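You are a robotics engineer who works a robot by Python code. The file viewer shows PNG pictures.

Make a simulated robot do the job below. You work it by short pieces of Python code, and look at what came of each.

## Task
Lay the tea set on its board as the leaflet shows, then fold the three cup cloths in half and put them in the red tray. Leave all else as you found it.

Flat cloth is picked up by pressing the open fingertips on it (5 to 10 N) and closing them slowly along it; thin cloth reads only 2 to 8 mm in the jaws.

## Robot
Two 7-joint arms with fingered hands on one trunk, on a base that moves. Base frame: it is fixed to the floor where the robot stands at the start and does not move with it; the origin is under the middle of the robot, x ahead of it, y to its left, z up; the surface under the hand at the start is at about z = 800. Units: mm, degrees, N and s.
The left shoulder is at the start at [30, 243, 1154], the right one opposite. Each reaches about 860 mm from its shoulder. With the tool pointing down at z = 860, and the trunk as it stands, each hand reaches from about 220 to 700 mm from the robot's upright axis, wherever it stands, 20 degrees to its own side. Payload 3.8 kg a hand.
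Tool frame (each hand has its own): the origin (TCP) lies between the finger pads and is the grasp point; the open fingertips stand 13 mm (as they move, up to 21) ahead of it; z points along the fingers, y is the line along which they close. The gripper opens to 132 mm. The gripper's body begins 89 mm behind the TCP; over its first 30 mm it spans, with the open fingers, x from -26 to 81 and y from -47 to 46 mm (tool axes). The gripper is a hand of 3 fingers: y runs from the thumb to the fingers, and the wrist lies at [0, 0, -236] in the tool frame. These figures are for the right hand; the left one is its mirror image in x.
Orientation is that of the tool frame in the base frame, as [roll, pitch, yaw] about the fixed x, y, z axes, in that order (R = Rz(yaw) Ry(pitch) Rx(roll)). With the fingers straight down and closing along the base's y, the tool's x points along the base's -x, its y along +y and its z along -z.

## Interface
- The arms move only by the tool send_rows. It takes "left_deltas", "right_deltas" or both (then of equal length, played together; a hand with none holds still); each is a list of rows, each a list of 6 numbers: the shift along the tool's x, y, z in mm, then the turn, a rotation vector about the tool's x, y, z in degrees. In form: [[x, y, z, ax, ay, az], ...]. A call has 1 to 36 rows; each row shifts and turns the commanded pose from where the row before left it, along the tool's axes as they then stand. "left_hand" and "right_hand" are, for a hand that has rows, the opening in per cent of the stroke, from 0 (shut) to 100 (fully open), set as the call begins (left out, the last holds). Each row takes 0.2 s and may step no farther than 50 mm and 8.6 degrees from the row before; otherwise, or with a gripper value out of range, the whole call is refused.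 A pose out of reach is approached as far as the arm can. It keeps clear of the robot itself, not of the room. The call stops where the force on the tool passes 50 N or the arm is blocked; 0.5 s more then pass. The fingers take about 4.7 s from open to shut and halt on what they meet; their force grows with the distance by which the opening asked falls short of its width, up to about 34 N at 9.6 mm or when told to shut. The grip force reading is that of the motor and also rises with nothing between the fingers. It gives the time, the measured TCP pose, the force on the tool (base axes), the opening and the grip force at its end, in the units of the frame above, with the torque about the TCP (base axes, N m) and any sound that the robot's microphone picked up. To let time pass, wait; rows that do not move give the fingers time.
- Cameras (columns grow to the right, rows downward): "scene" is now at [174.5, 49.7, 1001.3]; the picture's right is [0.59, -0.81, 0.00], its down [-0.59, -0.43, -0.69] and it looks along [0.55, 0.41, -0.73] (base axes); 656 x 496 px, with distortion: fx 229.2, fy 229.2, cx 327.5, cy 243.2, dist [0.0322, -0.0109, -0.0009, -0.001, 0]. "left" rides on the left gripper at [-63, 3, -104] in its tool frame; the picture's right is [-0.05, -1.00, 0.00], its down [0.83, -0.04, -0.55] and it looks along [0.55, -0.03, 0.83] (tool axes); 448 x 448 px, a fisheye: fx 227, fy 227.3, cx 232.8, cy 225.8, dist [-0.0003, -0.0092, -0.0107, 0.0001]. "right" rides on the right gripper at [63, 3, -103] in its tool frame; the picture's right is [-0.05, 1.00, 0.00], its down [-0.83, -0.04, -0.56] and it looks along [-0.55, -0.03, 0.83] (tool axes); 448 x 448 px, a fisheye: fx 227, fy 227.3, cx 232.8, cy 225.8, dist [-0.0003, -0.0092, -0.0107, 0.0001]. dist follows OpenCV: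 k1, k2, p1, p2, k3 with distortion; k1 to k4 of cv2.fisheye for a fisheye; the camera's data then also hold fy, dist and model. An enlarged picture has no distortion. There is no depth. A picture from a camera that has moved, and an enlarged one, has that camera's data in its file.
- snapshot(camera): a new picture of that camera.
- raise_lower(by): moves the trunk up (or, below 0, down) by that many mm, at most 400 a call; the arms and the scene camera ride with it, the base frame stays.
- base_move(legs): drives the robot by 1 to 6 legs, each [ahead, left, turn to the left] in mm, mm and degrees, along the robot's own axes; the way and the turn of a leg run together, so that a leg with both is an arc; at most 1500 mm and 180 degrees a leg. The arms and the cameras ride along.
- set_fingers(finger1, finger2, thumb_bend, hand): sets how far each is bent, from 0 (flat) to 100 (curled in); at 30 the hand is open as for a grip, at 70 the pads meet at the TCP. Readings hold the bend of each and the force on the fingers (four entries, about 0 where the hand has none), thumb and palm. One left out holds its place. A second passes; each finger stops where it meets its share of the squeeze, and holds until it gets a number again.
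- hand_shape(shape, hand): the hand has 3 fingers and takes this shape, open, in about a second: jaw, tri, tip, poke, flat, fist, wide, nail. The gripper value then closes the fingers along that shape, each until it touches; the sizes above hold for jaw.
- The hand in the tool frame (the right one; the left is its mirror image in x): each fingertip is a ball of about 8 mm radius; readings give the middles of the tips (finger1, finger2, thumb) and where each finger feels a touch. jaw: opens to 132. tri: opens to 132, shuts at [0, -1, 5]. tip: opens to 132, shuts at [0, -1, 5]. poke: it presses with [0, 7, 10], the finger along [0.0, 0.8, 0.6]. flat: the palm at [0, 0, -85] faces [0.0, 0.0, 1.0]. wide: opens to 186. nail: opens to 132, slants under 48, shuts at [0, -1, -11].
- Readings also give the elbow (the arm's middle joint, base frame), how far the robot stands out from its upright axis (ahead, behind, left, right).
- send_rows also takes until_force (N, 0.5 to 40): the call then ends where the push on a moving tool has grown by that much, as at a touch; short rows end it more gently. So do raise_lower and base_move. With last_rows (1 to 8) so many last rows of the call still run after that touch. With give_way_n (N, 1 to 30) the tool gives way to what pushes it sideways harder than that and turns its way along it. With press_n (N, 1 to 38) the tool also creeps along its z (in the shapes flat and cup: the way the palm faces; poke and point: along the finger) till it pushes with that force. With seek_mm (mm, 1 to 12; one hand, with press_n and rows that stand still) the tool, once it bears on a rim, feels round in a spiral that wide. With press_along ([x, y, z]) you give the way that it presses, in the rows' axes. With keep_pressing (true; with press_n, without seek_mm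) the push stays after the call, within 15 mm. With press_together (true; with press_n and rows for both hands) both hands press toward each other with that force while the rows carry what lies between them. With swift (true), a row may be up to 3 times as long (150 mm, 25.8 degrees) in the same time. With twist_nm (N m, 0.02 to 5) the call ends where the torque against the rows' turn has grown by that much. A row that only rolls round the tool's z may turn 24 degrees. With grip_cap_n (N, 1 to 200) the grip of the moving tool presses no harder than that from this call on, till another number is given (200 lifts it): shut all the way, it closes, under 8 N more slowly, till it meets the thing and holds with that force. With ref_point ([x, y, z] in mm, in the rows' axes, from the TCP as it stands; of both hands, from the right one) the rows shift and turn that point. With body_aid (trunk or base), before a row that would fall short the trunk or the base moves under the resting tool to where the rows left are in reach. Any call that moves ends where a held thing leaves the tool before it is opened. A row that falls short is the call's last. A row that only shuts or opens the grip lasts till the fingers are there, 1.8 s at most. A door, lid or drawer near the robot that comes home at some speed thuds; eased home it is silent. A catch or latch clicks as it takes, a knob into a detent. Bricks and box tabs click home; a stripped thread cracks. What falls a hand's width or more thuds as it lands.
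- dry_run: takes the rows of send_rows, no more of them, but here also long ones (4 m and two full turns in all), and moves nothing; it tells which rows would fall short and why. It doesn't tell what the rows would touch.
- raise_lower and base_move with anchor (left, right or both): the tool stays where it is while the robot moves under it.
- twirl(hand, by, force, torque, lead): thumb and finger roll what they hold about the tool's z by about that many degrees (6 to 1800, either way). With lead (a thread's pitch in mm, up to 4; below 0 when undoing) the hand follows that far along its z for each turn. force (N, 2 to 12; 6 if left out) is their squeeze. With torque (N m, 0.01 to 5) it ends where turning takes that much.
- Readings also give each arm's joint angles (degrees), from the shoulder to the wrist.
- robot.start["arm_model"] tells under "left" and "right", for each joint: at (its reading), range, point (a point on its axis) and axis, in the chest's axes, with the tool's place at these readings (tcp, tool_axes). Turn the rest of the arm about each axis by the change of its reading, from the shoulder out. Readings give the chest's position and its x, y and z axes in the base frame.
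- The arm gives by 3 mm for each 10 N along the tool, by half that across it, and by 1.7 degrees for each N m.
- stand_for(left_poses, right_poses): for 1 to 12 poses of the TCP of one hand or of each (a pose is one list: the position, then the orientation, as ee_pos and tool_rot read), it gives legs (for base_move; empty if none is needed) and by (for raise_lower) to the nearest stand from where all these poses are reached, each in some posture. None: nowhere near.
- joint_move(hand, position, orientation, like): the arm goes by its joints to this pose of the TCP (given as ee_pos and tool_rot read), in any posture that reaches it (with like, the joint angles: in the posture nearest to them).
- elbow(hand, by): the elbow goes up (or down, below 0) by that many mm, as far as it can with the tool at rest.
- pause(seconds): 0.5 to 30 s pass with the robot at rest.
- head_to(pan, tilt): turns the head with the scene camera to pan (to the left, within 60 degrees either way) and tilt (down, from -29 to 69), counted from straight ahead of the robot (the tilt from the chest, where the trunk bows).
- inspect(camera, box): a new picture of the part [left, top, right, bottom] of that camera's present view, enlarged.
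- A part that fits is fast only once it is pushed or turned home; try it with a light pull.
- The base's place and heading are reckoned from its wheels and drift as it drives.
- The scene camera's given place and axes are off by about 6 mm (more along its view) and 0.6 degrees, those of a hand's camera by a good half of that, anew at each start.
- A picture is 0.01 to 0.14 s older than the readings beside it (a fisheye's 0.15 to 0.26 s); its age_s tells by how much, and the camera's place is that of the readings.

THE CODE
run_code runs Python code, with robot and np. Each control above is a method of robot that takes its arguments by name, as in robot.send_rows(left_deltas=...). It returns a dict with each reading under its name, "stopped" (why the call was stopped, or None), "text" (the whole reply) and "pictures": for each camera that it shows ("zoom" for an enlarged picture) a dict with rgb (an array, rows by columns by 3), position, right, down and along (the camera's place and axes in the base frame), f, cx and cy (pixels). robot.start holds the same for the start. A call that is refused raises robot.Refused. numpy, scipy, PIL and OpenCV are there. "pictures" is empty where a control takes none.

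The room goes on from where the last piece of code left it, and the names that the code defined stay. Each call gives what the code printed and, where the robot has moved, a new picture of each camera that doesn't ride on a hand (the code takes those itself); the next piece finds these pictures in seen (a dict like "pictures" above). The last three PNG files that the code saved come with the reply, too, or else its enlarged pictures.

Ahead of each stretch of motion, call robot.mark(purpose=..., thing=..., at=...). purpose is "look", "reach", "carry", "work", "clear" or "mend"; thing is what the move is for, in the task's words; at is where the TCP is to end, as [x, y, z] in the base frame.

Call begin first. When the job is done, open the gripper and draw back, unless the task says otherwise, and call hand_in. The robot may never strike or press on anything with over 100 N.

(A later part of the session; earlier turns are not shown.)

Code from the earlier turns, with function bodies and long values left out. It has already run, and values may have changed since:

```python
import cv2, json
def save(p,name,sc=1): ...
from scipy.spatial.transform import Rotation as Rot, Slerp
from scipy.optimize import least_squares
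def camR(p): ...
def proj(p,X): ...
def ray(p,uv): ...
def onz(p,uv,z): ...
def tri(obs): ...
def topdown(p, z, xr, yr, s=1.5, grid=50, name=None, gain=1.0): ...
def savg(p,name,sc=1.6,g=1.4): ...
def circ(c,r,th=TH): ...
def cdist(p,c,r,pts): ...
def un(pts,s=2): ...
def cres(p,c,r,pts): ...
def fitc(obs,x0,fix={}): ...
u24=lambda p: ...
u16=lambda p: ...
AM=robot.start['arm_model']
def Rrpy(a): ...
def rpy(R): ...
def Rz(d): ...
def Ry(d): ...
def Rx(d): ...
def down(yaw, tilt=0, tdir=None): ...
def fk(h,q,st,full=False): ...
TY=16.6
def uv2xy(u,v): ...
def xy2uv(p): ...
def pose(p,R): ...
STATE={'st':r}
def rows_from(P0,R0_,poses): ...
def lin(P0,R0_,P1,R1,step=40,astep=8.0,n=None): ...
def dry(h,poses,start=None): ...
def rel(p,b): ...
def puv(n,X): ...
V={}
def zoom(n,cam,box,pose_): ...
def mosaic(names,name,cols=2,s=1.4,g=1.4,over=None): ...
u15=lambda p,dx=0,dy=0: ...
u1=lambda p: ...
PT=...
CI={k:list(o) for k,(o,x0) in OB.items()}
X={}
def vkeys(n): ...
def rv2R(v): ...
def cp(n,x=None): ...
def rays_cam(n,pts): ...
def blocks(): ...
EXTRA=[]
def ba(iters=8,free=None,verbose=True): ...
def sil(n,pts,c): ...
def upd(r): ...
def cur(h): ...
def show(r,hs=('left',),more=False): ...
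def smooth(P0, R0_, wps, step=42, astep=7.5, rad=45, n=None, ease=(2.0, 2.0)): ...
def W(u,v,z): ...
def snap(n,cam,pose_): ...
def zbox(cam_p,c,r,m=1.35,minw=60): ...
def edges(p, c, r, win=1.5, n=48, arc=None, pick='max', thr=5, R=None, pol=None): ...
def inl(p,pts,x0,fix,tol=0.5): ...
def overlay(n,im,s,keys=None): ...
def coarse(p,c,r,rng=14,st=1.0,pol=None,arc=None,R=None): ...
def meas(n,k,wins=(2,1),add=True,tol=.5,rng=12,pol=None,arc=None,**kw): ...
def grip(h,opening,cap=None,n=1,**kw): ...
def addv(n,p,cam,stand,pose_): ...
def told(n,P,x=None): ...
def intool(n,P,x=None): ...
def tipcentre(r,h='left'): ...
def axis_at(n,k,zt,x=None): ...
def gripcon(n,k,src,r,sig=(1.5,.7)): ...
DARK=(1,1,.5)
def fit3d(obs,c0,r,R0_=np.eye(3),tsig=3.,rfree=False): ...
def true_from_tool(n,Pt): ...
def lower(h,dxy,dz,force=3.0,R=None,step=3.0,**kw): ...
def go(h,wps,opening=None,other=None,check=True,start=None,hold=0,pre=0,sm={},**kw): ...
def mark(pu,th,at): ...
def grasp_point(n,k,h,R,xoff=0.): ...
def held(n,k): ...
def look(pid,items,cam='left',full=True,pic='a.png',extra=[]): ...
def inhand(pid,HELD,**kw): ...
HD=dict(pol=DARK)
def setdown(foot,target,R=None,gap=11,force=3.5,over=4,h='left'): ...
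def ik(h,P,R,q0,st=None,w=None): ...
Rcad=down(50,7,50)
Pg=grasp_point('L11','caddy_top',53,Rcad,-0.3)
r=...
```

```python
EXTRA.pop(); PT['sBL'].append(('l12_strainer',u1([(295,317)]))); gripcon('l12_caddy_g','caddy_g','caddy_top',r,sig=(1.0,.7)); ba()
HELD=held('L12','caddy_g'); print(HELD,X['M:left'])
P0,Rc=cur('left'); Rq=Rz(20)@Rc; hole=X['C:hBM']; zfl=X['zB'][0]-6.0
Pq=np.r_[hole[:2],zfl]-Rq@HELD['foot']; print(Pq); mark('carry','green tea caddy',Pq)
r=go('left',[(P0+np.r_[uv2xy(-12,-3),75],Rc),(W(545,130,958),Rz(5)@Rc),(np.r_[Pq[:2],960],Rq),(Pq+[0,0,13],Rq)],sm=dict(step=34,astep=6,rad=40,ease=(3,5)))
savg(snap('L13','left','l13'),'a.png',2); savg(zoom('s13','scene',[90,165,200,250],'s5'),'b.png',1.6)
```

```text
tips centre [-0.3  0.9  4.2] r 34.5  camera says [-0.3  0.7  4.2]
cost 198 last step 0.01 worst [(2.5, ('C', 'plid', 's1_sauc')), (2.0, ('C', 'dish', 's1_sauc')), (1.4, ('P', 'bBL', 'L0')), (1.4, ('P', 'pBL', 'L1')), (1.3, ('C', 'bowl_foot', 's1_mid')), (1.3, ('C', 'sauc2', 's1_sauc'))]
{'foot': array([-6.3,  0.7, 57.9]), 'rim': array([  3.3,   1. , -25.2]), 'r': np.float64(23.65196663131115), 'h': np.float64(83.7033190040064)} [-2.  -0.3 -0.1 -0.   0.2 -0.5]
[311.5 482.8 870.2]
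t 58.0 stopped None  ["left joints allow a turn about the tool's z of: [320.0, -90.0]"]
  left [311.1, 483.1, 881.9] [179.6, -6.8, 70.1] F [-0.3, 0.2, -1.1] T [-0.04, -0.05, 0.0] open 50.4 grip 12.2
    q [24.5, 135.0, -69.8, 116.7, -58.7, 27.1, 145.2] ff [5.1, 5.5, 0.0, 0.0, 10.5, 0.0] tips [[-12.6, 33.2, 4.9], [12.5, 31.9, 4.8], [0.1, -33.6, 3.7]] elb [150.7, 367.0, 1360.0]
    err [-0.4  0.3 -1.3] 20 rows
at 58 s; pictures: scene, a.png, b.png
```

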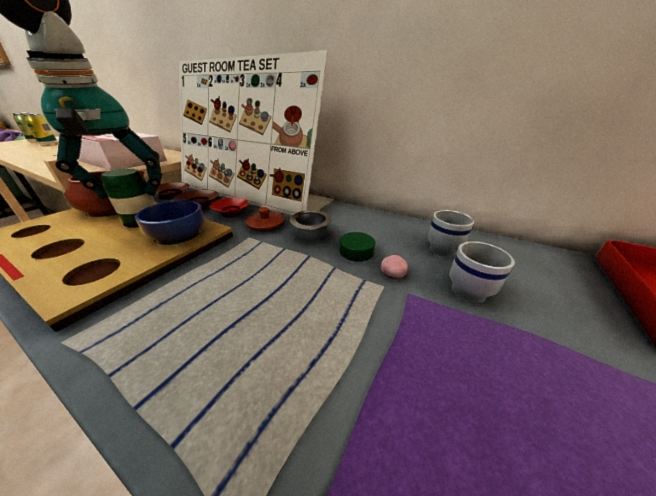

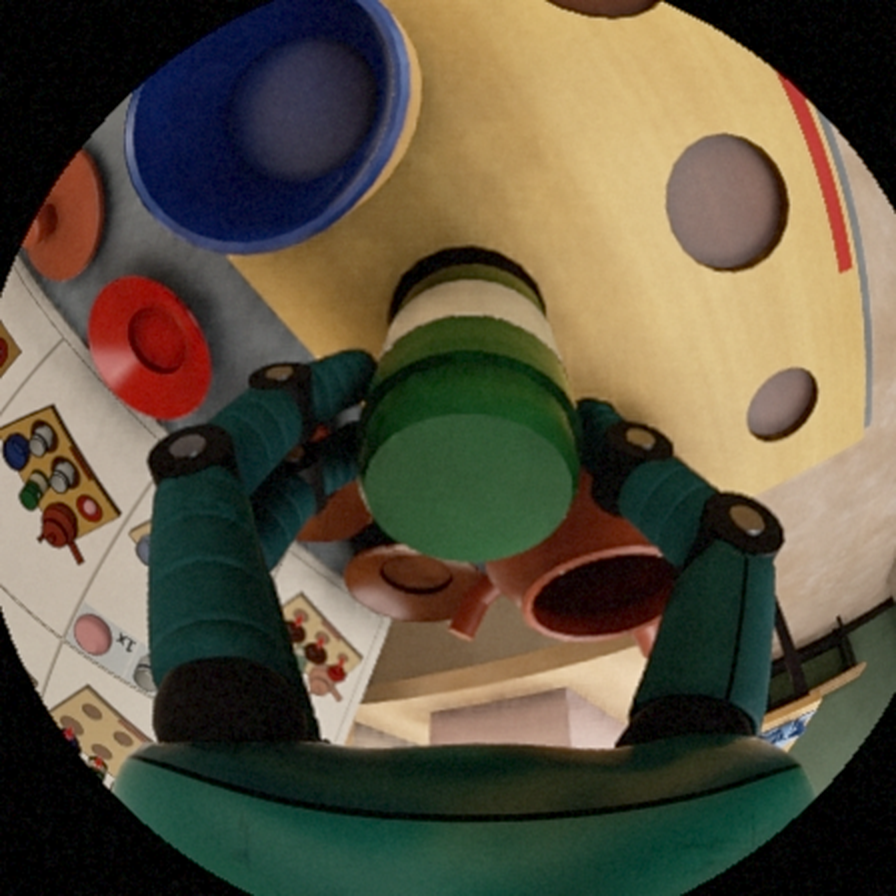

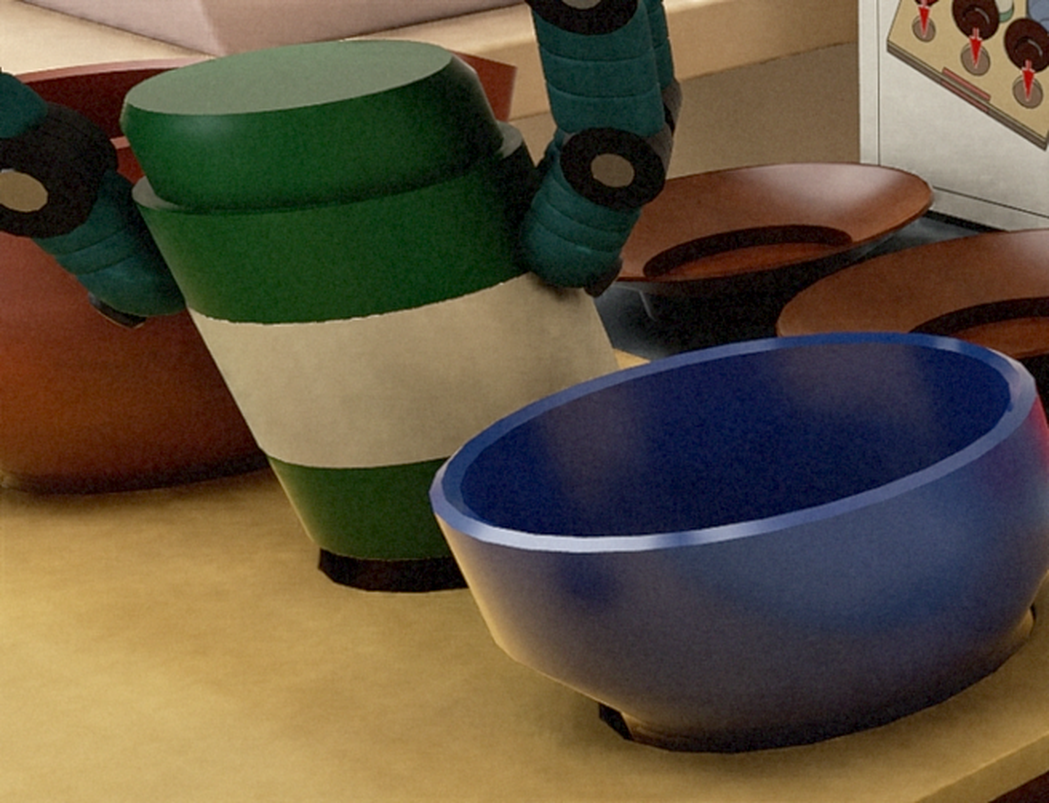

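```python
look('l13',{'hFM':HD,'hFL':HD,'hBM':dict(pol=DARK,arc=(195,305),rng=4)},pic=None)
f0,f1=inhand('l13',HELD,pick='max',win=2.5); print(X['C:hBM'])
p=cp('l13_hBM'); pts=edges(p,f0,28.3,win=2.5,arc=(205,295),pol=(-.5,-1,0),n=30); c,e=fitc([(p,pts)],np.r_[f0,28.3],fix={'z':f0[2],'r':28.3}); print('foot arc',c,e)
c2,e=fitc([(p,pts),(cp('s13'),un([(322,545),(350,558),(400,561),(450,558)],1.6))],np.r_[f0,28.3],fix={'r':28.3}); print('both',c2,e)
def ov2(n,im,s):
    overlay(n,im,s)
    for q in pts: 
        if n=='l13_hBM': cv2.circle(im,tuple(((q+.5)*s-.5).round().astype(int)),2,(255,0,0),1)
mosaic(['l13_hBM','l13_held'],'a.png',over=ov2,s=1.5)
```

```text
hFM l13_hFM 45 pts; shift [ 2. -2.] free r 28.5 vs 28.8 rms 0.15
hFL l13_hFL 46 pts; shift [ 2.9 -3.2] free r 23.3 vs 23.2 rms 0.19
hBM l13_hBM 48 pts; shift [ 0.2 -2.6] free r 30.4 vs 30.8 rms 0.15
cost 207 last step 0.01 worst [(2.5, ('C', 'plid', 's1_sauc')), (2.0, ('C', 'dish', 's1_sauc')), (1.5, ('P', 'bBL', 'L0')), (1.4, ('P', 'pBL', 'L1')), (1.3, ('C', 'bowl_foot', 's1_mid')), (1.3, ('E', 'grip', 'pot_in_g'))]
A [-0.4  1.5  2.3 -0.  -0.1  0.2] M [-2.  -0.1 -0.1 -0.   0.2 -0.5]
in hand: 48 pts rim shift [-0.1 -0.2  0.3] tilt [0.4 0.1] err 0.43 | foot rigid [311.9 484.9 826. ] fit [311.7 485.2 826.3]
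[312.4 482.6 818.   30.8]
foot arc [311.2 485.  826.   28.3] 0.1
both [311.5 486.  822.3  28.3] 0.17
at 58 s; pictures: a.png
```

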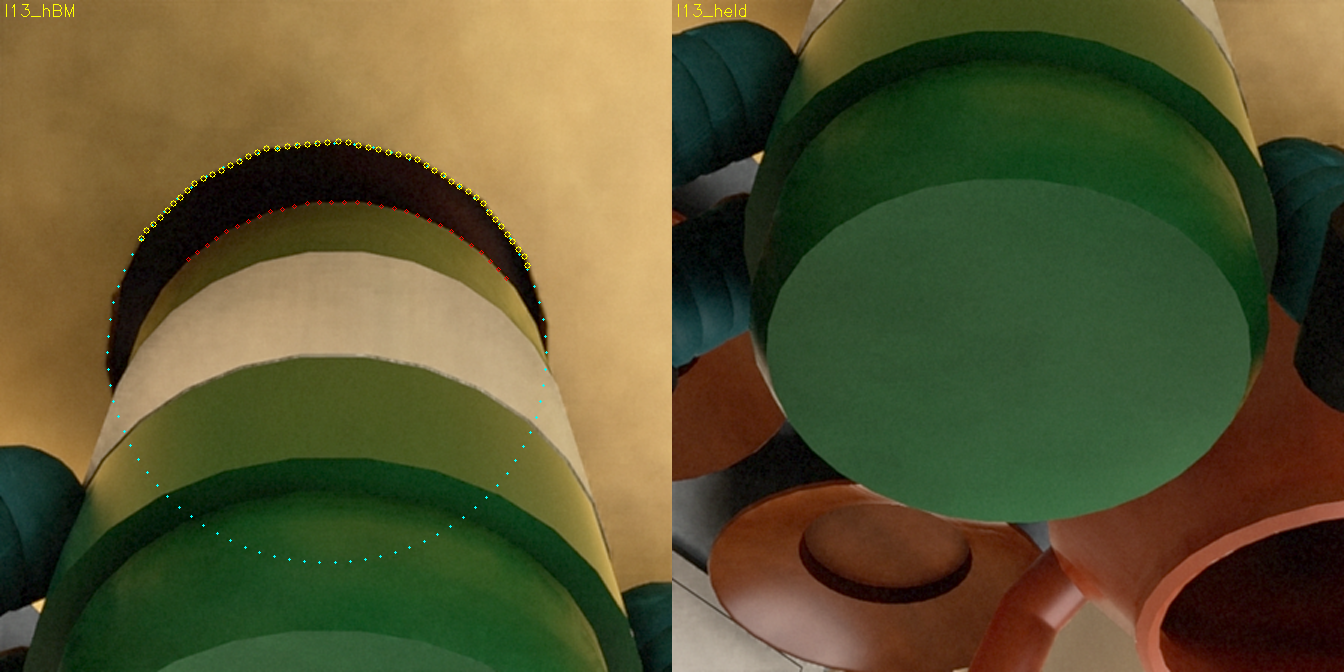

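```python
r=lower('left',[1.0,-2.7],18,force=3.5,step=2.6)
savg(zoom('s14','scene',[90,165,200,250],'s5'),'b.png',1.4)
```

```text
t 60.0 stopped stopped in row 7 (left hand): the force on the tool changed by as much as was asked; the commanded pose now lies on the row's line, as far along as the tool got  ["left joints allow a turn about the tool's z of: [330.0, -100.0]", "stopped in row 7 (left hand): the force on the tool changed by as much as was asked; the commanded pose now lies on the row's line, as far along as the tool got"]
  left [312.7, 480.3, 869.5] [179.6, -6.8, 70.1] F [0.0, 0.2, 0.4] T [-0.01, -0.01, 0.0] open 50.4 grip 11.9
    q [21.8, 133.4, -68.0, 116.7, -61.1, 25.3, 148.1] ff [5.6, 5.5, 0.0, 0.0, 11.0, 0.0] tips [[-12.6, 33.2, 4.9], [12.5, 31.9, 4.8], [0.1, -33.6, 3.7]] elb [158.0, 372.2, 1353.0]
    went [  1.6  -2.8 -12.4]
at 60 s; pictures: scene, b.png
```

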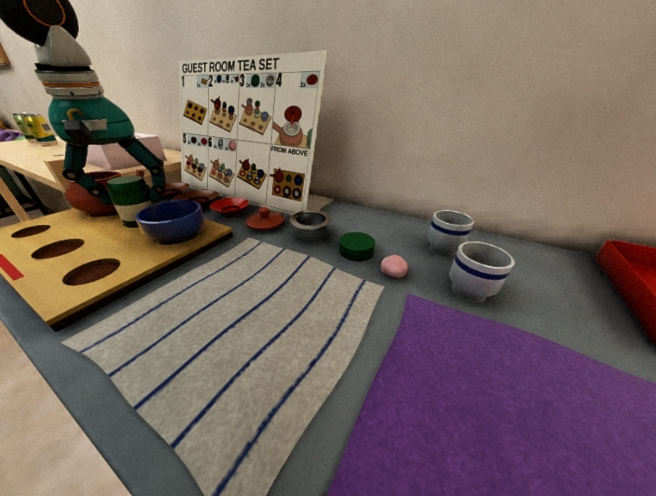

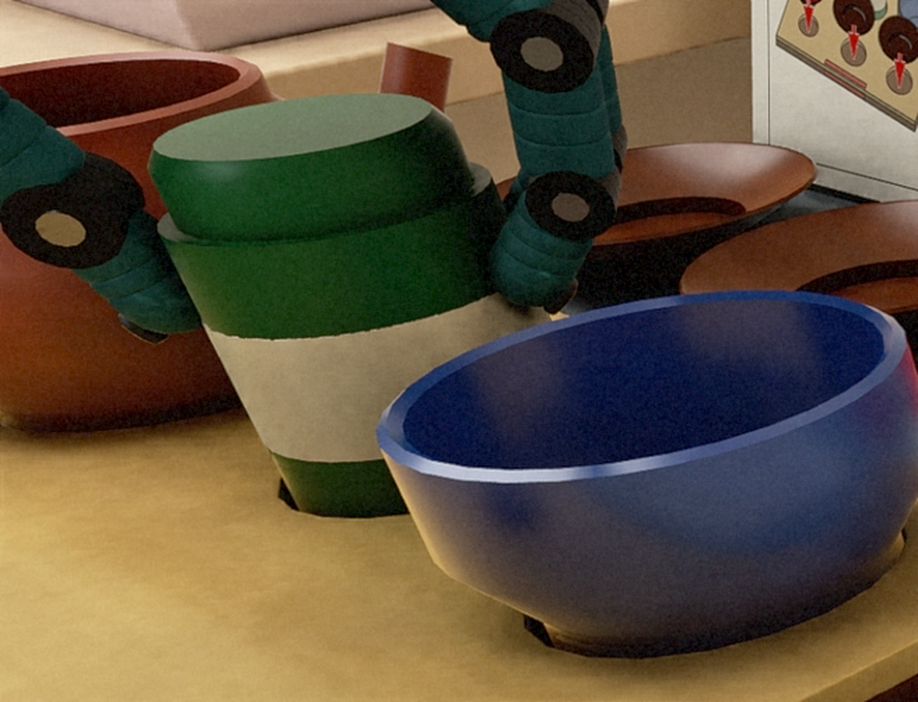

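```python
P0,Rc=cur('left'); cl=X['C:clid_top']; Rl=down(-55)
def test(h,wps,sm={},start=None):
    P,R=start or cur(h); ps=smooth(P,R,wps,**sm)
    t=robot.dry_run(**{h+'_deltas':rows_from(P,R,ps[:36])})['text'].split('\n')[0]; return len(ps),t[:150]
ext=[(np.r_[cl[:2],817],Rl),(np.array([640,-60,817.]),Rl)]
for name,mid in [('direct',[]),('via500/300',[(W(500,300,955),down(35))]),('via520/330',[(W(525,340,950),down(45))]),('via440/150',[(W(450,150,950),down(0))]),('low',[(W(520,330,925),down(40)),(W(560,150,900),down(-10))])]:
    wp=[(P0+[0,0,55],Rc)]+mid+[(np.r_[cl[:2],900],Rl)]
    print(name,test('left',wp+ext,sm=dict(rad=40,ease=(2.5,1))))
```

```text
direct (27, 'every row is in reach')
via500/300 (27, 'every row is in reach')
via520/330 (27, 'every row is in reach')
via440/150 (27, 'every row is in reach')
low (27, 'every row is in reach')
at 60 s; pictures: scene
```

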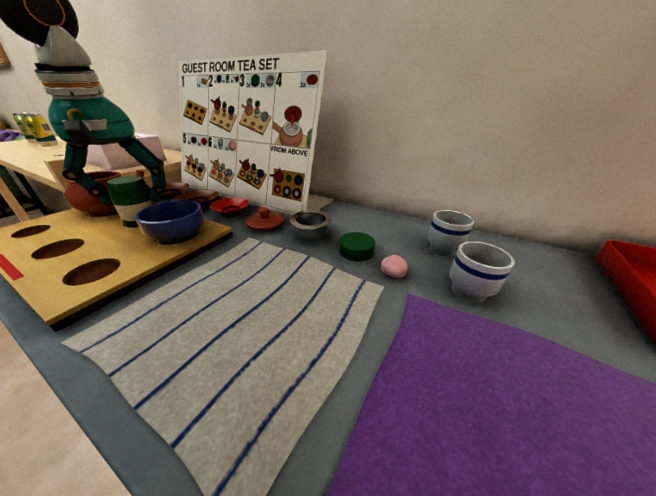

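```python
mark('clear','green tea caddy',P0); r=grip('left',77)
mark('reach','caddy lid',[cl[0],cl[1],817])
r=go('left',[(P0-Rc[:,2]*72,Rc),(W(520,140,945),down(-5)),(np.r_[cl[:2],910],Rl),(np.r_[cl[:2],862],Rl)],sm=dict(rad=36,ease=(2.5,3.5)))
savg(snap('L14','left','l14'),'a.png',2)
```

```text
t 61.1 stopped None  ["left joints allow a turn about the tool's z of: [330.0, -100.0]"]
  left [312.6, 480.4, 869.3] [179.6, -6.8, 70.1] F [-0.3, 0.1, 0.1] T [-0.02, -0.04, 0.0] open 75.6 grip 0.1
    q [21.8, 133.3, -68.1, 116.7, -61.1, 25.3, 148.1] ff [0.0, 0.0, 0.0, 0.0, 0.0, 0.1] tips [[-11.3, 45.7, 5.2], [11.7, 46.3, 4.7], [-1.0, -46.8, 4.5]] elb [158.0, 372.2, 1353.0]
t 66.0 stopped None  ["left joints allow a turn about the tool's z of: [260.0, -90.0]"]
  left [550.7, 153.0, 861.4] [179.7, -0.1, -55.3] F [0.0, -0.1, 0.2] T [0.02, 0.0, 0.01] open 76.0 grip 0.1
    q [55.8, 64.9, -39.2, 109.9, -104.3, 96.7, 85.1] ff [0.0, 0.0, 0.0, 0.1, 0.0, 0.0] tips [[-11.3, 45.7, 5.2], [11.7, 46.3, 4.7], [0.2, -48.7, 3.3]] elb [341.0, 364.1, 1070.0]
    err [-0.4 -0.1 -0.6] 23 rows
at 66 s; pictures: scene, a.png
```

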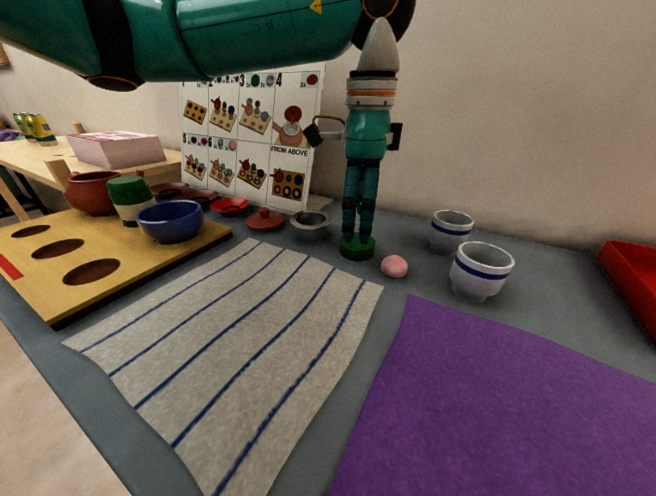

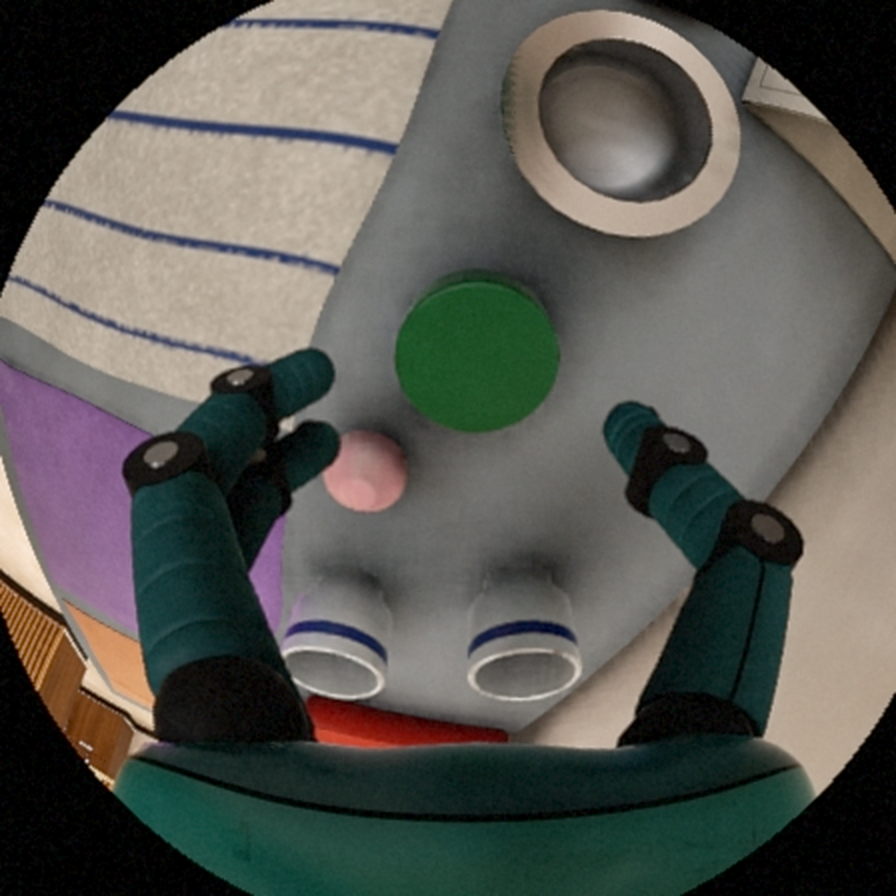

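```python
PT['sweet'].append(('L14',un([(365,470)])))
look('l14',{'clid_top':dict(pol=(1,.3,1)),'strainer':dict(pol=(-1,-1,-1)),'cupA_rim':dict(pol=(-1,-1,-1),rng=5)},pic=None)
Pg=grasp_point('L14','clid_top',12.5,Rl,-0.3); print(Pg,X['C:clid_top'],X['zT'])
r=go('left',[(Pg,Rl)],sm=dict(step=16,ease=(1.5,2.5)))
if r and not r['stopped']:
    r=grip('left',0,cap=16)
    X['C:clid_g']=X['C:clid_top'].copy()
    look('l15',{'strainer':dict(pol=(-1,-1,-1)),'clid_g':dict(rng=4,pol=(1,.3,1))},extra=['L15'],full=False)
    gripcon('l15_clid_g','clid_g','clid_top',r,sig=(1.0,.7)); ba()
    HELD=held('L15','clid_g'); print(HELD,X['M:left'],X['A:l15'])
    savg(zoom('s15','scene',[310,195,410,275],'s5'),'b.png',1.4)
```

```text
clid_top l14_clid_top 48 pts; shift [-0.7  4.3] free r 28.7 vs 29.7 rms 0.07
strainer l14_strainer 16 pts; shift [-1.3  1.6] free r 38.3 vs 38.6 rms 0.18
cupA_rim l14_cupA_rim 6 pts; shift [-0.1 -2.1] free r 29.1 vs 29.0 rms 0.21
cost 241 last step 0.01 worst [(4.1, ('C', 'cupA_rim', 'l14_cupA_rim')), (2.5, ('C', 'plid', 's1_sauc')), (2.0, ('C', 'dish', 's1_sauc')), (1.4, ('P', 'bBL', 'L0')), (1.4, ('P', 'pBL', 'L1')), (1.3, ('E', 'grip', 'pot_in_g'))]
A [ 0.9 -2.9  3.6  0.1  0.5  0. ] M [-2.   0.4 -0.2  0.1  0.2 -0.5]
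[551.  155.2 813.7] [551.1 153.5 819.8  29.6] [799.1]
t 67.3 stopped None  ["left joints allow a turn about the tool's z of: [260.0, -100.0]"]
  left [551.0, 154.8, 814.9] [-179.8, 0.0, -54.9] F [0.0, 0.1, 1.8] T [-0.06, 0.07, 0.01] open 76.0 grip 0.1
    q [52.3, 62.8, -42.0, 107.7, -109.6, 92.1, 84.2] ff [1.7, 0.0, 0.0, 0.1, 0.1, 0.1] tips [[-11.3, 45.7, 5.2], [11.7, 46.3, 4.7], [0.2, -48.7, 3.3]] elb [333.8, 361.0, 1050.1]
    err [ 0.  -0.4  1.2] 5 rows
t 69.6 stopped None  ["left joints allow a turn about the tool's z of: [260.0, -100.0]"]
  left [550.5, 154.7, 814.7] [-179.9, 0.0, -54.8] F [-0.9, -0.8, 1.9] T [-0.03, 0.07, 0.02] open 51.8 grip 16.5
    q [52.3, 62.8, -42.0, 107.6, -109.5, 92.1, 84.2] ff [8.3, 7.5, 0.0, 0.0, 13.7, 0.0] tips [[-12.7, 34.2, 5.0], [12.0, 34.9, 4.7], [0.0, -35.1, 3.8]] elb [333.8, 361.0, 1050.1]
strainer l15_strainer 32 pts; shift [1.1 2.7] free r 39.3 vs 38.7 rms 0.23
clid_g l15_clid_g 39 pts; shift [-0.9  0.6] free r 30.0 vs 29.6 rms 0.16
cost 22 last step 0.0 worst [(1.5, ('prior', 'A:l15')), (0.4, ('C', 'strainer', 'l15_strainer')), (0.3, ('C', 'clid_g', 'l15_clid_g'))]
A [ 0.4 -1.6 -1.6 -0.2 -0.1  0.8] M [-2.   0.4 -0.2  0.1  0.2 -0.5]
tips centre [0.6 0.8 4.3] r 35.9  camera says [-0.5  0.4  4.3]
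cost 246 last step 0.01 worst [(4.1, ('C', 'cupA_rim', 'l14_cupA_rim')), (2.5, ('C', 'plid', 's1_sauc')), (2.0, ('C', 'dish', 's1_sauc')), (1.4, ('P', 'bBL', 'L0')), (1.4, ('E', 'grip', 'pot_in_g')), (1.4, ('P', 'pBL', 'L1'))]
{'foot': array([-0. ,  0.7, 14.5]), 'rim': array([-0. ,  0.7, -6.2]), 'r': np.float64(29.64717352000226), 'h': np.float64(20.74388562383274)} [-2.1  0.6 -0.2  0.1  0.2 -0.5] [-0.6 -1.5 -0.9 -0.1  0.1 -0. ]
at 70 s; pictures: scene, a.png, b.png
```

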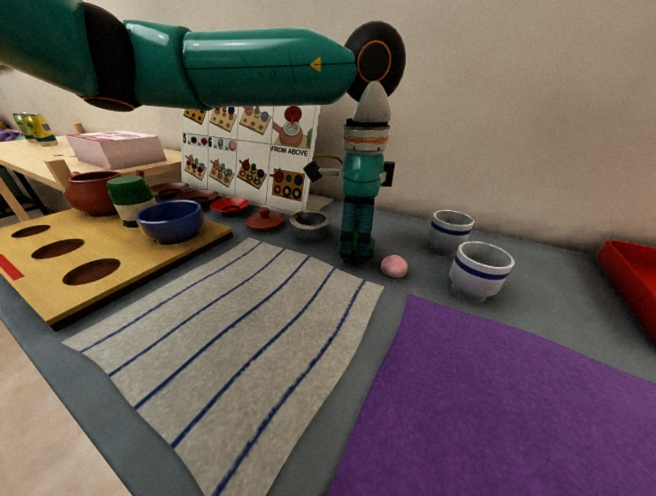

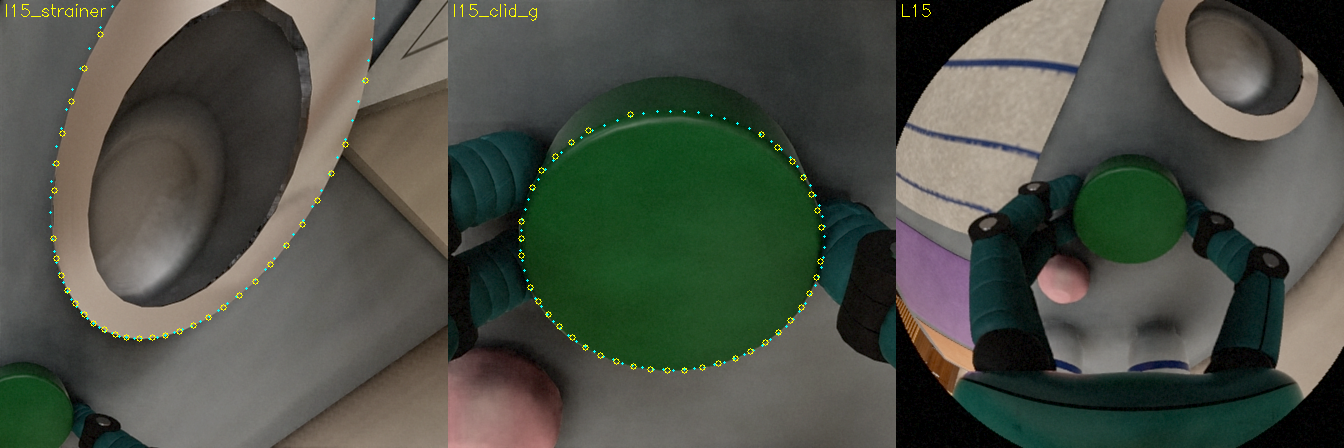

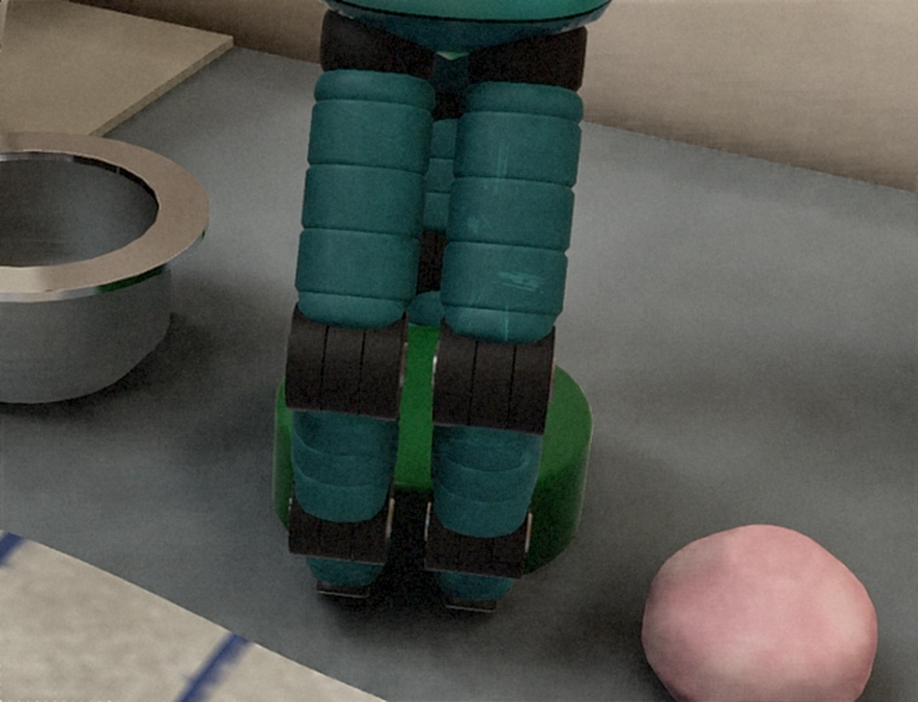

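```python
for k in CI: CI[k]=[o for o in CI[k] if not o[0].startswith('l14')]
PT['sweet']=[o for o in PT['sweet'] if o[0]!='L14']; ba(); HELD=held('L15','clid_g'); print(HELD,X['M:left'])
st=STATE['st']; bx,by,bh=st['robot x, y, heading']; print(bx,by,bh)
tgt=uv2xy(55,70); turn=TY-bh
d=Rz(-bh-turn/2)[:2,:2]@(tgt-[bx,by]); d/=np.sinc(np.radians(turn)/2/np.pi); print(d,turn)
hb=X['C:hBM']; relc=Rz(-TY)[:2,:2]@(hb[:2]-tgt); Pn=np.r_[Rz(bh)[:2,:2]@relc+[bx,by],950]; print(relc,Pn)
P0,Rc=cur('left'); mark('carry','caddy lid',[hb[0],hb[1],894])
r=go('left',[(P0+[0,0,45],Rc),(Pn,Rl)],sm=dict(step=30,rad=30,ease=(2.5,2.5)))
r=upd(robot.base_move(legs=[[float(d[0]),float(d[1]),float(turn)]])); show(r,('left','right')); print(r['robot x, y, heading'],xy2uv(r['robot x, y, heading']))
STAND=2
r=upd(robot.head_to(pan=35,tilt=35))
savg(snap('L16','left','l16'),'a.png',2); snap('S16','scene','s16'); savg(snap('R16','right','r16'),'b.png',2)
```

```text
cost 211 last step 0.01 worst [(2.5, ('C', 'plid', 's1_sauc')), (2.0, ('C', 'dish', 's1_sauc')), (1.5, ('P', 'bBL', 'L0')), (1.4, ('P', 'pBL', 'L1')), (1.3, ('E', 'grip', 'pot_in_g')), (1.3, ('C', 'bowl_foot', 's1_mid'))]
{'foot': array([-0.1,  0.7, 15. ]), 'rim': array([-0.1,  0.7, -5.9]), 'r': np.float64(29.718188401154173), 'h': np.float64(20.90508593347829)} [-2.1  0.2 -0.1 -0.   0.2 -0.5]
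111.0 -125.9 0.4
[-46.7 218.7] 16.200000000000003
[382.3 303.2] [491.2 180.  950. ]
t 71.7 stopped None  ["left joints allow a turn about the tool's z of: [260.0, -80.0]"]
  left [491.3, 179.8, 949.9] [-179.7, -0.1, -54.8] F [0.2, 0.1, -0.3] T [-0.02, 0.04, 0.0] open 51.8 grip 15.9
    q [54.2, 78.9, -28.4, 123.8, -90.0, 100.7, 90.4] ff [8.1, 7.1, 0.1, 0.0, 15.2, 0.0] tips [[-12.7, 34.2, 5.0], [12.2, 32.9, 5.0], [0.0, -35.1, 3.8]] elb [298.9, 403.0, 1130.1]
    err [ 0.1 -0.2 -0.1] 8 rows
t 74.3 stopped None  []
  left [314.0, 485.7, 949.5] [-179.8, 0.3, -38.5] F [0.3, -0.3, 0.1] T [0.04, 0.04, 0.0] open 51.8 grip 15.9
    q [54.6, 78.5, -28.8, 123.5, -90.1, 101.2, 90.4] ff [8.1, 7.0, 0.0, 0.0, 15.1, 0.1] tips [[-12.7, 34.2, 5.0], [12.2, 32.9, 5.0], [0.0, -35.1, 3.8]] elb [68.1, 645.0, 1130.0]
  right [429.0, -126.7, 1009.7] [-179.8, -0.4, -163.7] F [-0.4, -0.1, 0.0] T [0.0, -0.06, -0.01] open 131.8 grip 0.0
    q [96.2, 103.5, -71.2, 135.0, 107.9, -85.3, -36.2] ff [0.1, 0.0, 0.0, 0.0, 0.1, 0.0] tips [[12.5, 74.1, 5.2], [-11.8, 74.4, 5.3], [-0.4, -75.7, 4.4]] elb [302.0, -394.9, 1264.0]
[35.5, 89.1, 16.3] [59.5 75.2]
at 75 s; pictures: scene, a.png, b.png
```

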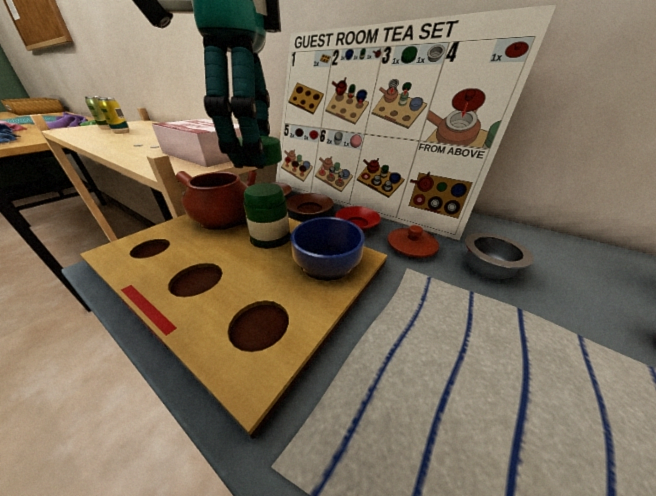

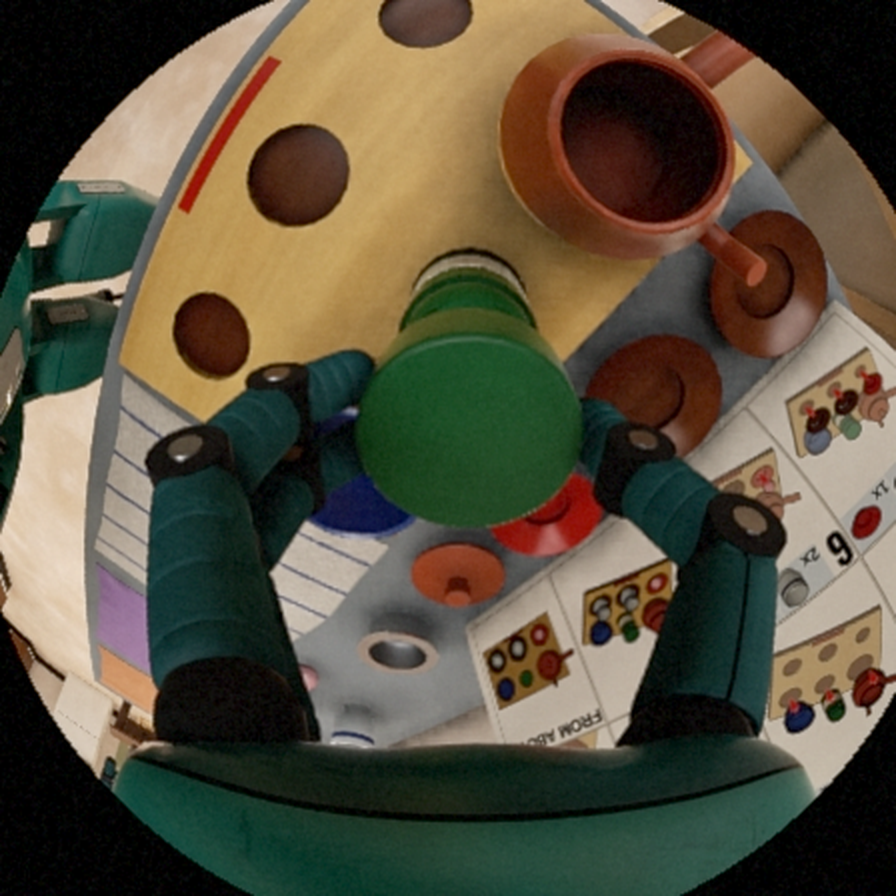

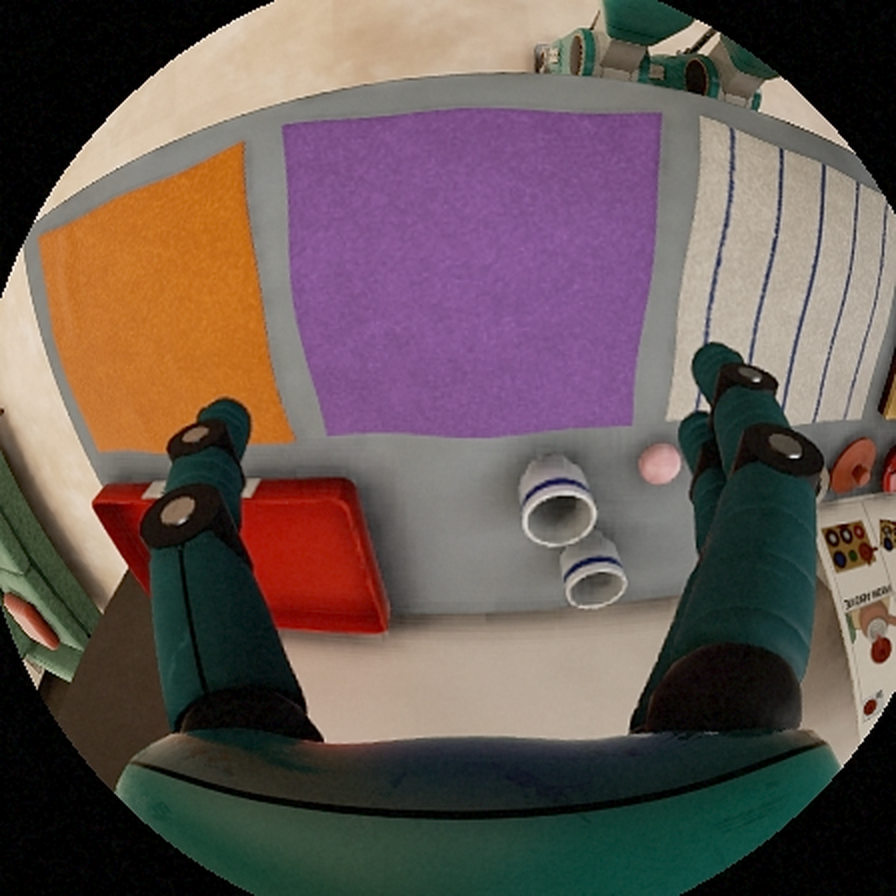

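```python
zfl=X['zB'][0]-6.0; zT=X['zT'][0]
X['C:caddy2']=np.r_[X['C:hBM'][:2],zfl+X['C:caddy_top'][2]-zT,X['C:caddy_top'][3]]
X['C:pot2']=np.r_[X['C:hBL'][:2],zfl+X['C:pot_in'][2]-zT,X['C:pot_in'][3]]
X['C:cneck2']=np.r_[X['C:hBM'][:2],zfl+68.5,28.6]
EXTRA.append((['C:caddy2','C:caddy_top'],lambda x:(x['C:caddy2'][3:]-x['C:caddy_top'][3:])/.15,('E','same')))
EXTRA.append((['C:pot2','C:pot_in'],lambda x:(x['C:pot2'][3:]-x['C:pot_in'][3:])/.15,('E','same')))
look('s16',{'hFR':dict(pol=DARK,rng=14),'hFM':dict(pol=DARK,rng=14),'hFL':dict(pol=DARK,rng=14),'strainer':dict(rng=14)},cam='scene',pic=None)
print(X['B:2'])
for k in ['hFM','hFR']: 
    zoom('l16_'+k,'left',zbox(cp('L16'),X['C:'+k][:3],X['C:'+k][3]+8,m=1.1),'l16'); meas('l16_'+k,k,pol=DARK,rng=7)
zoom('l16_pot2','left',zbox(cp('L16'),X['C:pot2'][:3],45,m=1.1),'l16'); meas('l16_pot2','pot2',pol=(1,.4,.1),rng=7)
zoom('s16_caddy2','scene',[228,135,312,255],'s16'); meas('s16_caddy2','caddy2',rng=4,wins=(1,.7),pol=(-1,-1,-1))
zoom('s16_pot2','scene',[170,155,260,230],'s16'); meas('s16_pot2','pot2',pol=(1,.4,.1),rng=5,wins=(1,.7),arc=(60,330))
zoom('l16_caddy','left',[185,110,290,215],'l16')
for n,q in [('pFR',(283,126)),('pFL',(661,113)),('pBR',(328,435)),('pBL',(632,425)),('sFR',(700,115)),('sBR',(666,420)),('oFL',(244,141)),('oBL',(296,442))]: PT[n].append(('R16',un([q])))
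ba(); print(X['B:2'],X['A:l16'],X['A:r16'],X['C:caddy2'],X['C:pot2'],X['C:hBM'],X['C:hBL'])
mosaic(['s16_caddy2','s16_pot2','l16_pot2','l16_caddy'],'a.png',over=lambda n,im,s:overlay(n,im,s,['caddy2','pot2']),s=1.1)
```

```text
hFR s16_hFR 48 pts; shift [0.5 1.4] free r 28.9 vs 28.8 rms 0.12
hFM s16_hFM 48 pts; shift [0.5 1.1] free r 28.9 vs 28.8 rms 0.13
hFL s16_hFL 48 pts; shift [0.7 0.7] free r 23.4 vs 23.5 rms 0.11
strainer s16_strainer 44 pts; shift [1. 2.] free r 38.6 vs 38.6 rms 0.07
cost 216 last step 0.01 worst [(2.6, ('C', 'plid', 's1_sauc')), (2.1, ('C', 'dish', 's1_sauc')), (1.4, ('P', 'bBL', 'L0')), (1.4, ('P', 'pBL', 'L1')), (1.4, ('E', 'grip', 'pot_in_g')), (1.3, ('C', 'bowl_foot', 's1_mid'))]
A [-0. -0.  0.  0.  0. -0.] M [-4.  -2.4  9.4  0.   0.3 -0.5]
[-0.8 -1.6 -0.1]
hFM l16_hFM 48 pts; shift [0.9 2.2] free r 28.9 vs 28.9 rms 0.18
hFR l16_hFR 48 pts; shift [1.3 2.7] free r 28.8 vs 28.9 rms 0.17
pot2 l16_pot2 47 pts; shift [0.7 1.4] free r 33.9 vs 33.6 rms 0.15
caddy2 s16_caddy2 33 pts; shift [ 0.1 -1. ] free r 23.6 vs 23.6 rms 0.12
pot2 s16_pot2 44 pts; shift [-0.  -1.4] free r 33.6 vs 33.6 rms 0.27
cost 227 last step 0.01 worst [(2.6, ('C', 'plid', 's1_sauc')), (2.1, ('C', 'dish', 's1_sauc')), (1.4, ('P', 'bBL', 'L0')), (1.4, ('P', 'pBL', 'L1')), (1.4, ('E', 'grip', 'pot_in_g')), (1.3, ('C', 'sauc2', 's1_sauc'))]
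[-0.1 -2.2 -0. ] [-0.8 -1.  -0.2 -0.2  0.  -0.1] [ 1.9 -0.1  0.6 -0.1 -0.2 -0. ] [312.9 481.9 895.7  23.6] [278.1 586.4 886.   33.7] [312.6 482.6 818.2  30.8] [278.1 587.3 818.3  41.2]
at 75 s; pictures: a.png
```

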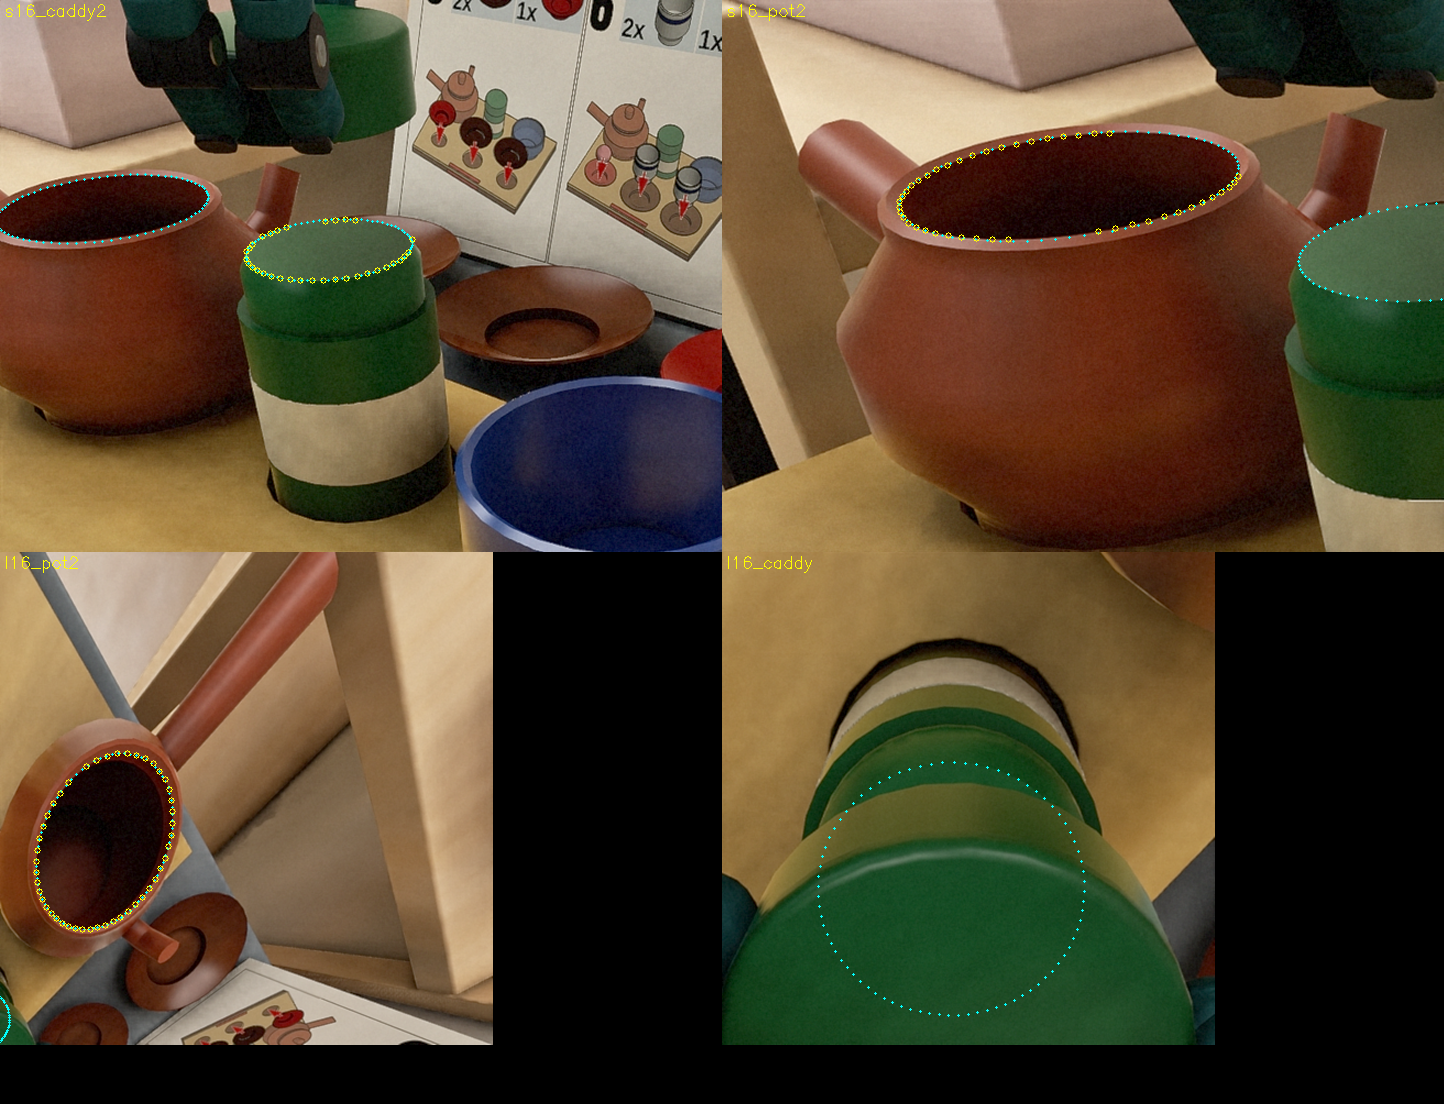

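```python
def Rtrue(n):
    v=V[n]; return rv2R([0,0,X['B:%d'%v['stand']][2]])@rv2R(X['A:'+v['pose']][3:])
P0,Rc=cur('left'); f0=true_from_tool('L16',HELD['foot']); c=X['C:caddy2']; print(f0,c)
ax=true_from_tool('L16',HELD['rim'])-f0; print('lid tilt',np.degrees(ax[:2]/ax[2]))
Rq=down(-38.5); Pt=P0+c[:3]-f0+[0,0,5]
r=go('left',[(Pt+[0,0,20],Rq),(Pt,Rq)],sm=dict(step=14,ease=(1.5,2.5)))
X['A:l17']=X['A:l16'].copy()
look('l17',{'hFM':HD,'hFR':HD,'pot2':dict(pol=(1,.4,.1))},pic=None)
f0,f1=inhand('l17',HELD,pol=(1,.3,1),arc=(-130,50)); print(X['C:caddy2'])
zoom('s17','scene',[228,135,312,255],'s16')
mosaic(['l17_held','s17'],'a.png',s=1.3)
```

```text
[312.  482.6 934.3] [312.9 481.9 895.7  23.6]
lid tilt [ 0.2 -0.1]
t 76.7 stopped None  ["left joints allow a turn about the tool's z of: [260.0, -80.0]"]
  left [314.5, 485.8, 916.2] [-179.9, -0.1, -38.5] F [-0.3, -0.2, -0.3] T [0.03, -0.05, 0.0] open 51.8 grip 16.2
    q [51.0, 77.3, -30.7, 123.5, -94.5, 97.6, 89.6] ff [8.2, 7.0, 0.1, 0.0, 15.2, 0.0] tips [[-12.7, 34.2, 5.0], [12.2, 32.9, 5.0], [0.0, -35.1, 3.8]] elb [63.0, 645.1, 1114.8]
    err [-0.  -0.3  0.4] 5 rows
hFM l17_hFM 48 pts; shift [0.6 0.6] free r 28.7 vs 28.9 rms 0.19
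hFR l17_hFR 48 pts; shift [0.5 1.6] free r 28.6 vs 28.9 rms 0.16
pot2 l17_pot2 48 pts; shift [-0.1 -0.7] free r 33.3 vs 33.7 rms 0.16
cost 231 last step 0.01 worst [(2.6, ('C', 'plid', 's1_sauc')), (2.1, ('C', 'dish', 's1_sauc')), (1.4, ('P', 'pBL', 'L1')), (1.4, ('P', 'bBL', 'L0')), (1.3, ('E', 'grip', 'pot_in_g')), (1.3, ('C', 'sauc2', 's1_sauc'))]
A [-0.8 -0.8  1.3 -0.2  0.  -0.1] M [-2.   0.2 -0.2 -0.   0.1 -0.5]
in hand: 48 pts rim shift [-0.5  0.9  0.7] tilt [-0.3 -1.1] err 0.96 | foot rigid [312.9 481.5 902.6] fit [312.7 482.3 903.3]
[312.9 481.9 895.7  23.6]
at 77 s; pictures: scene, a.png
```

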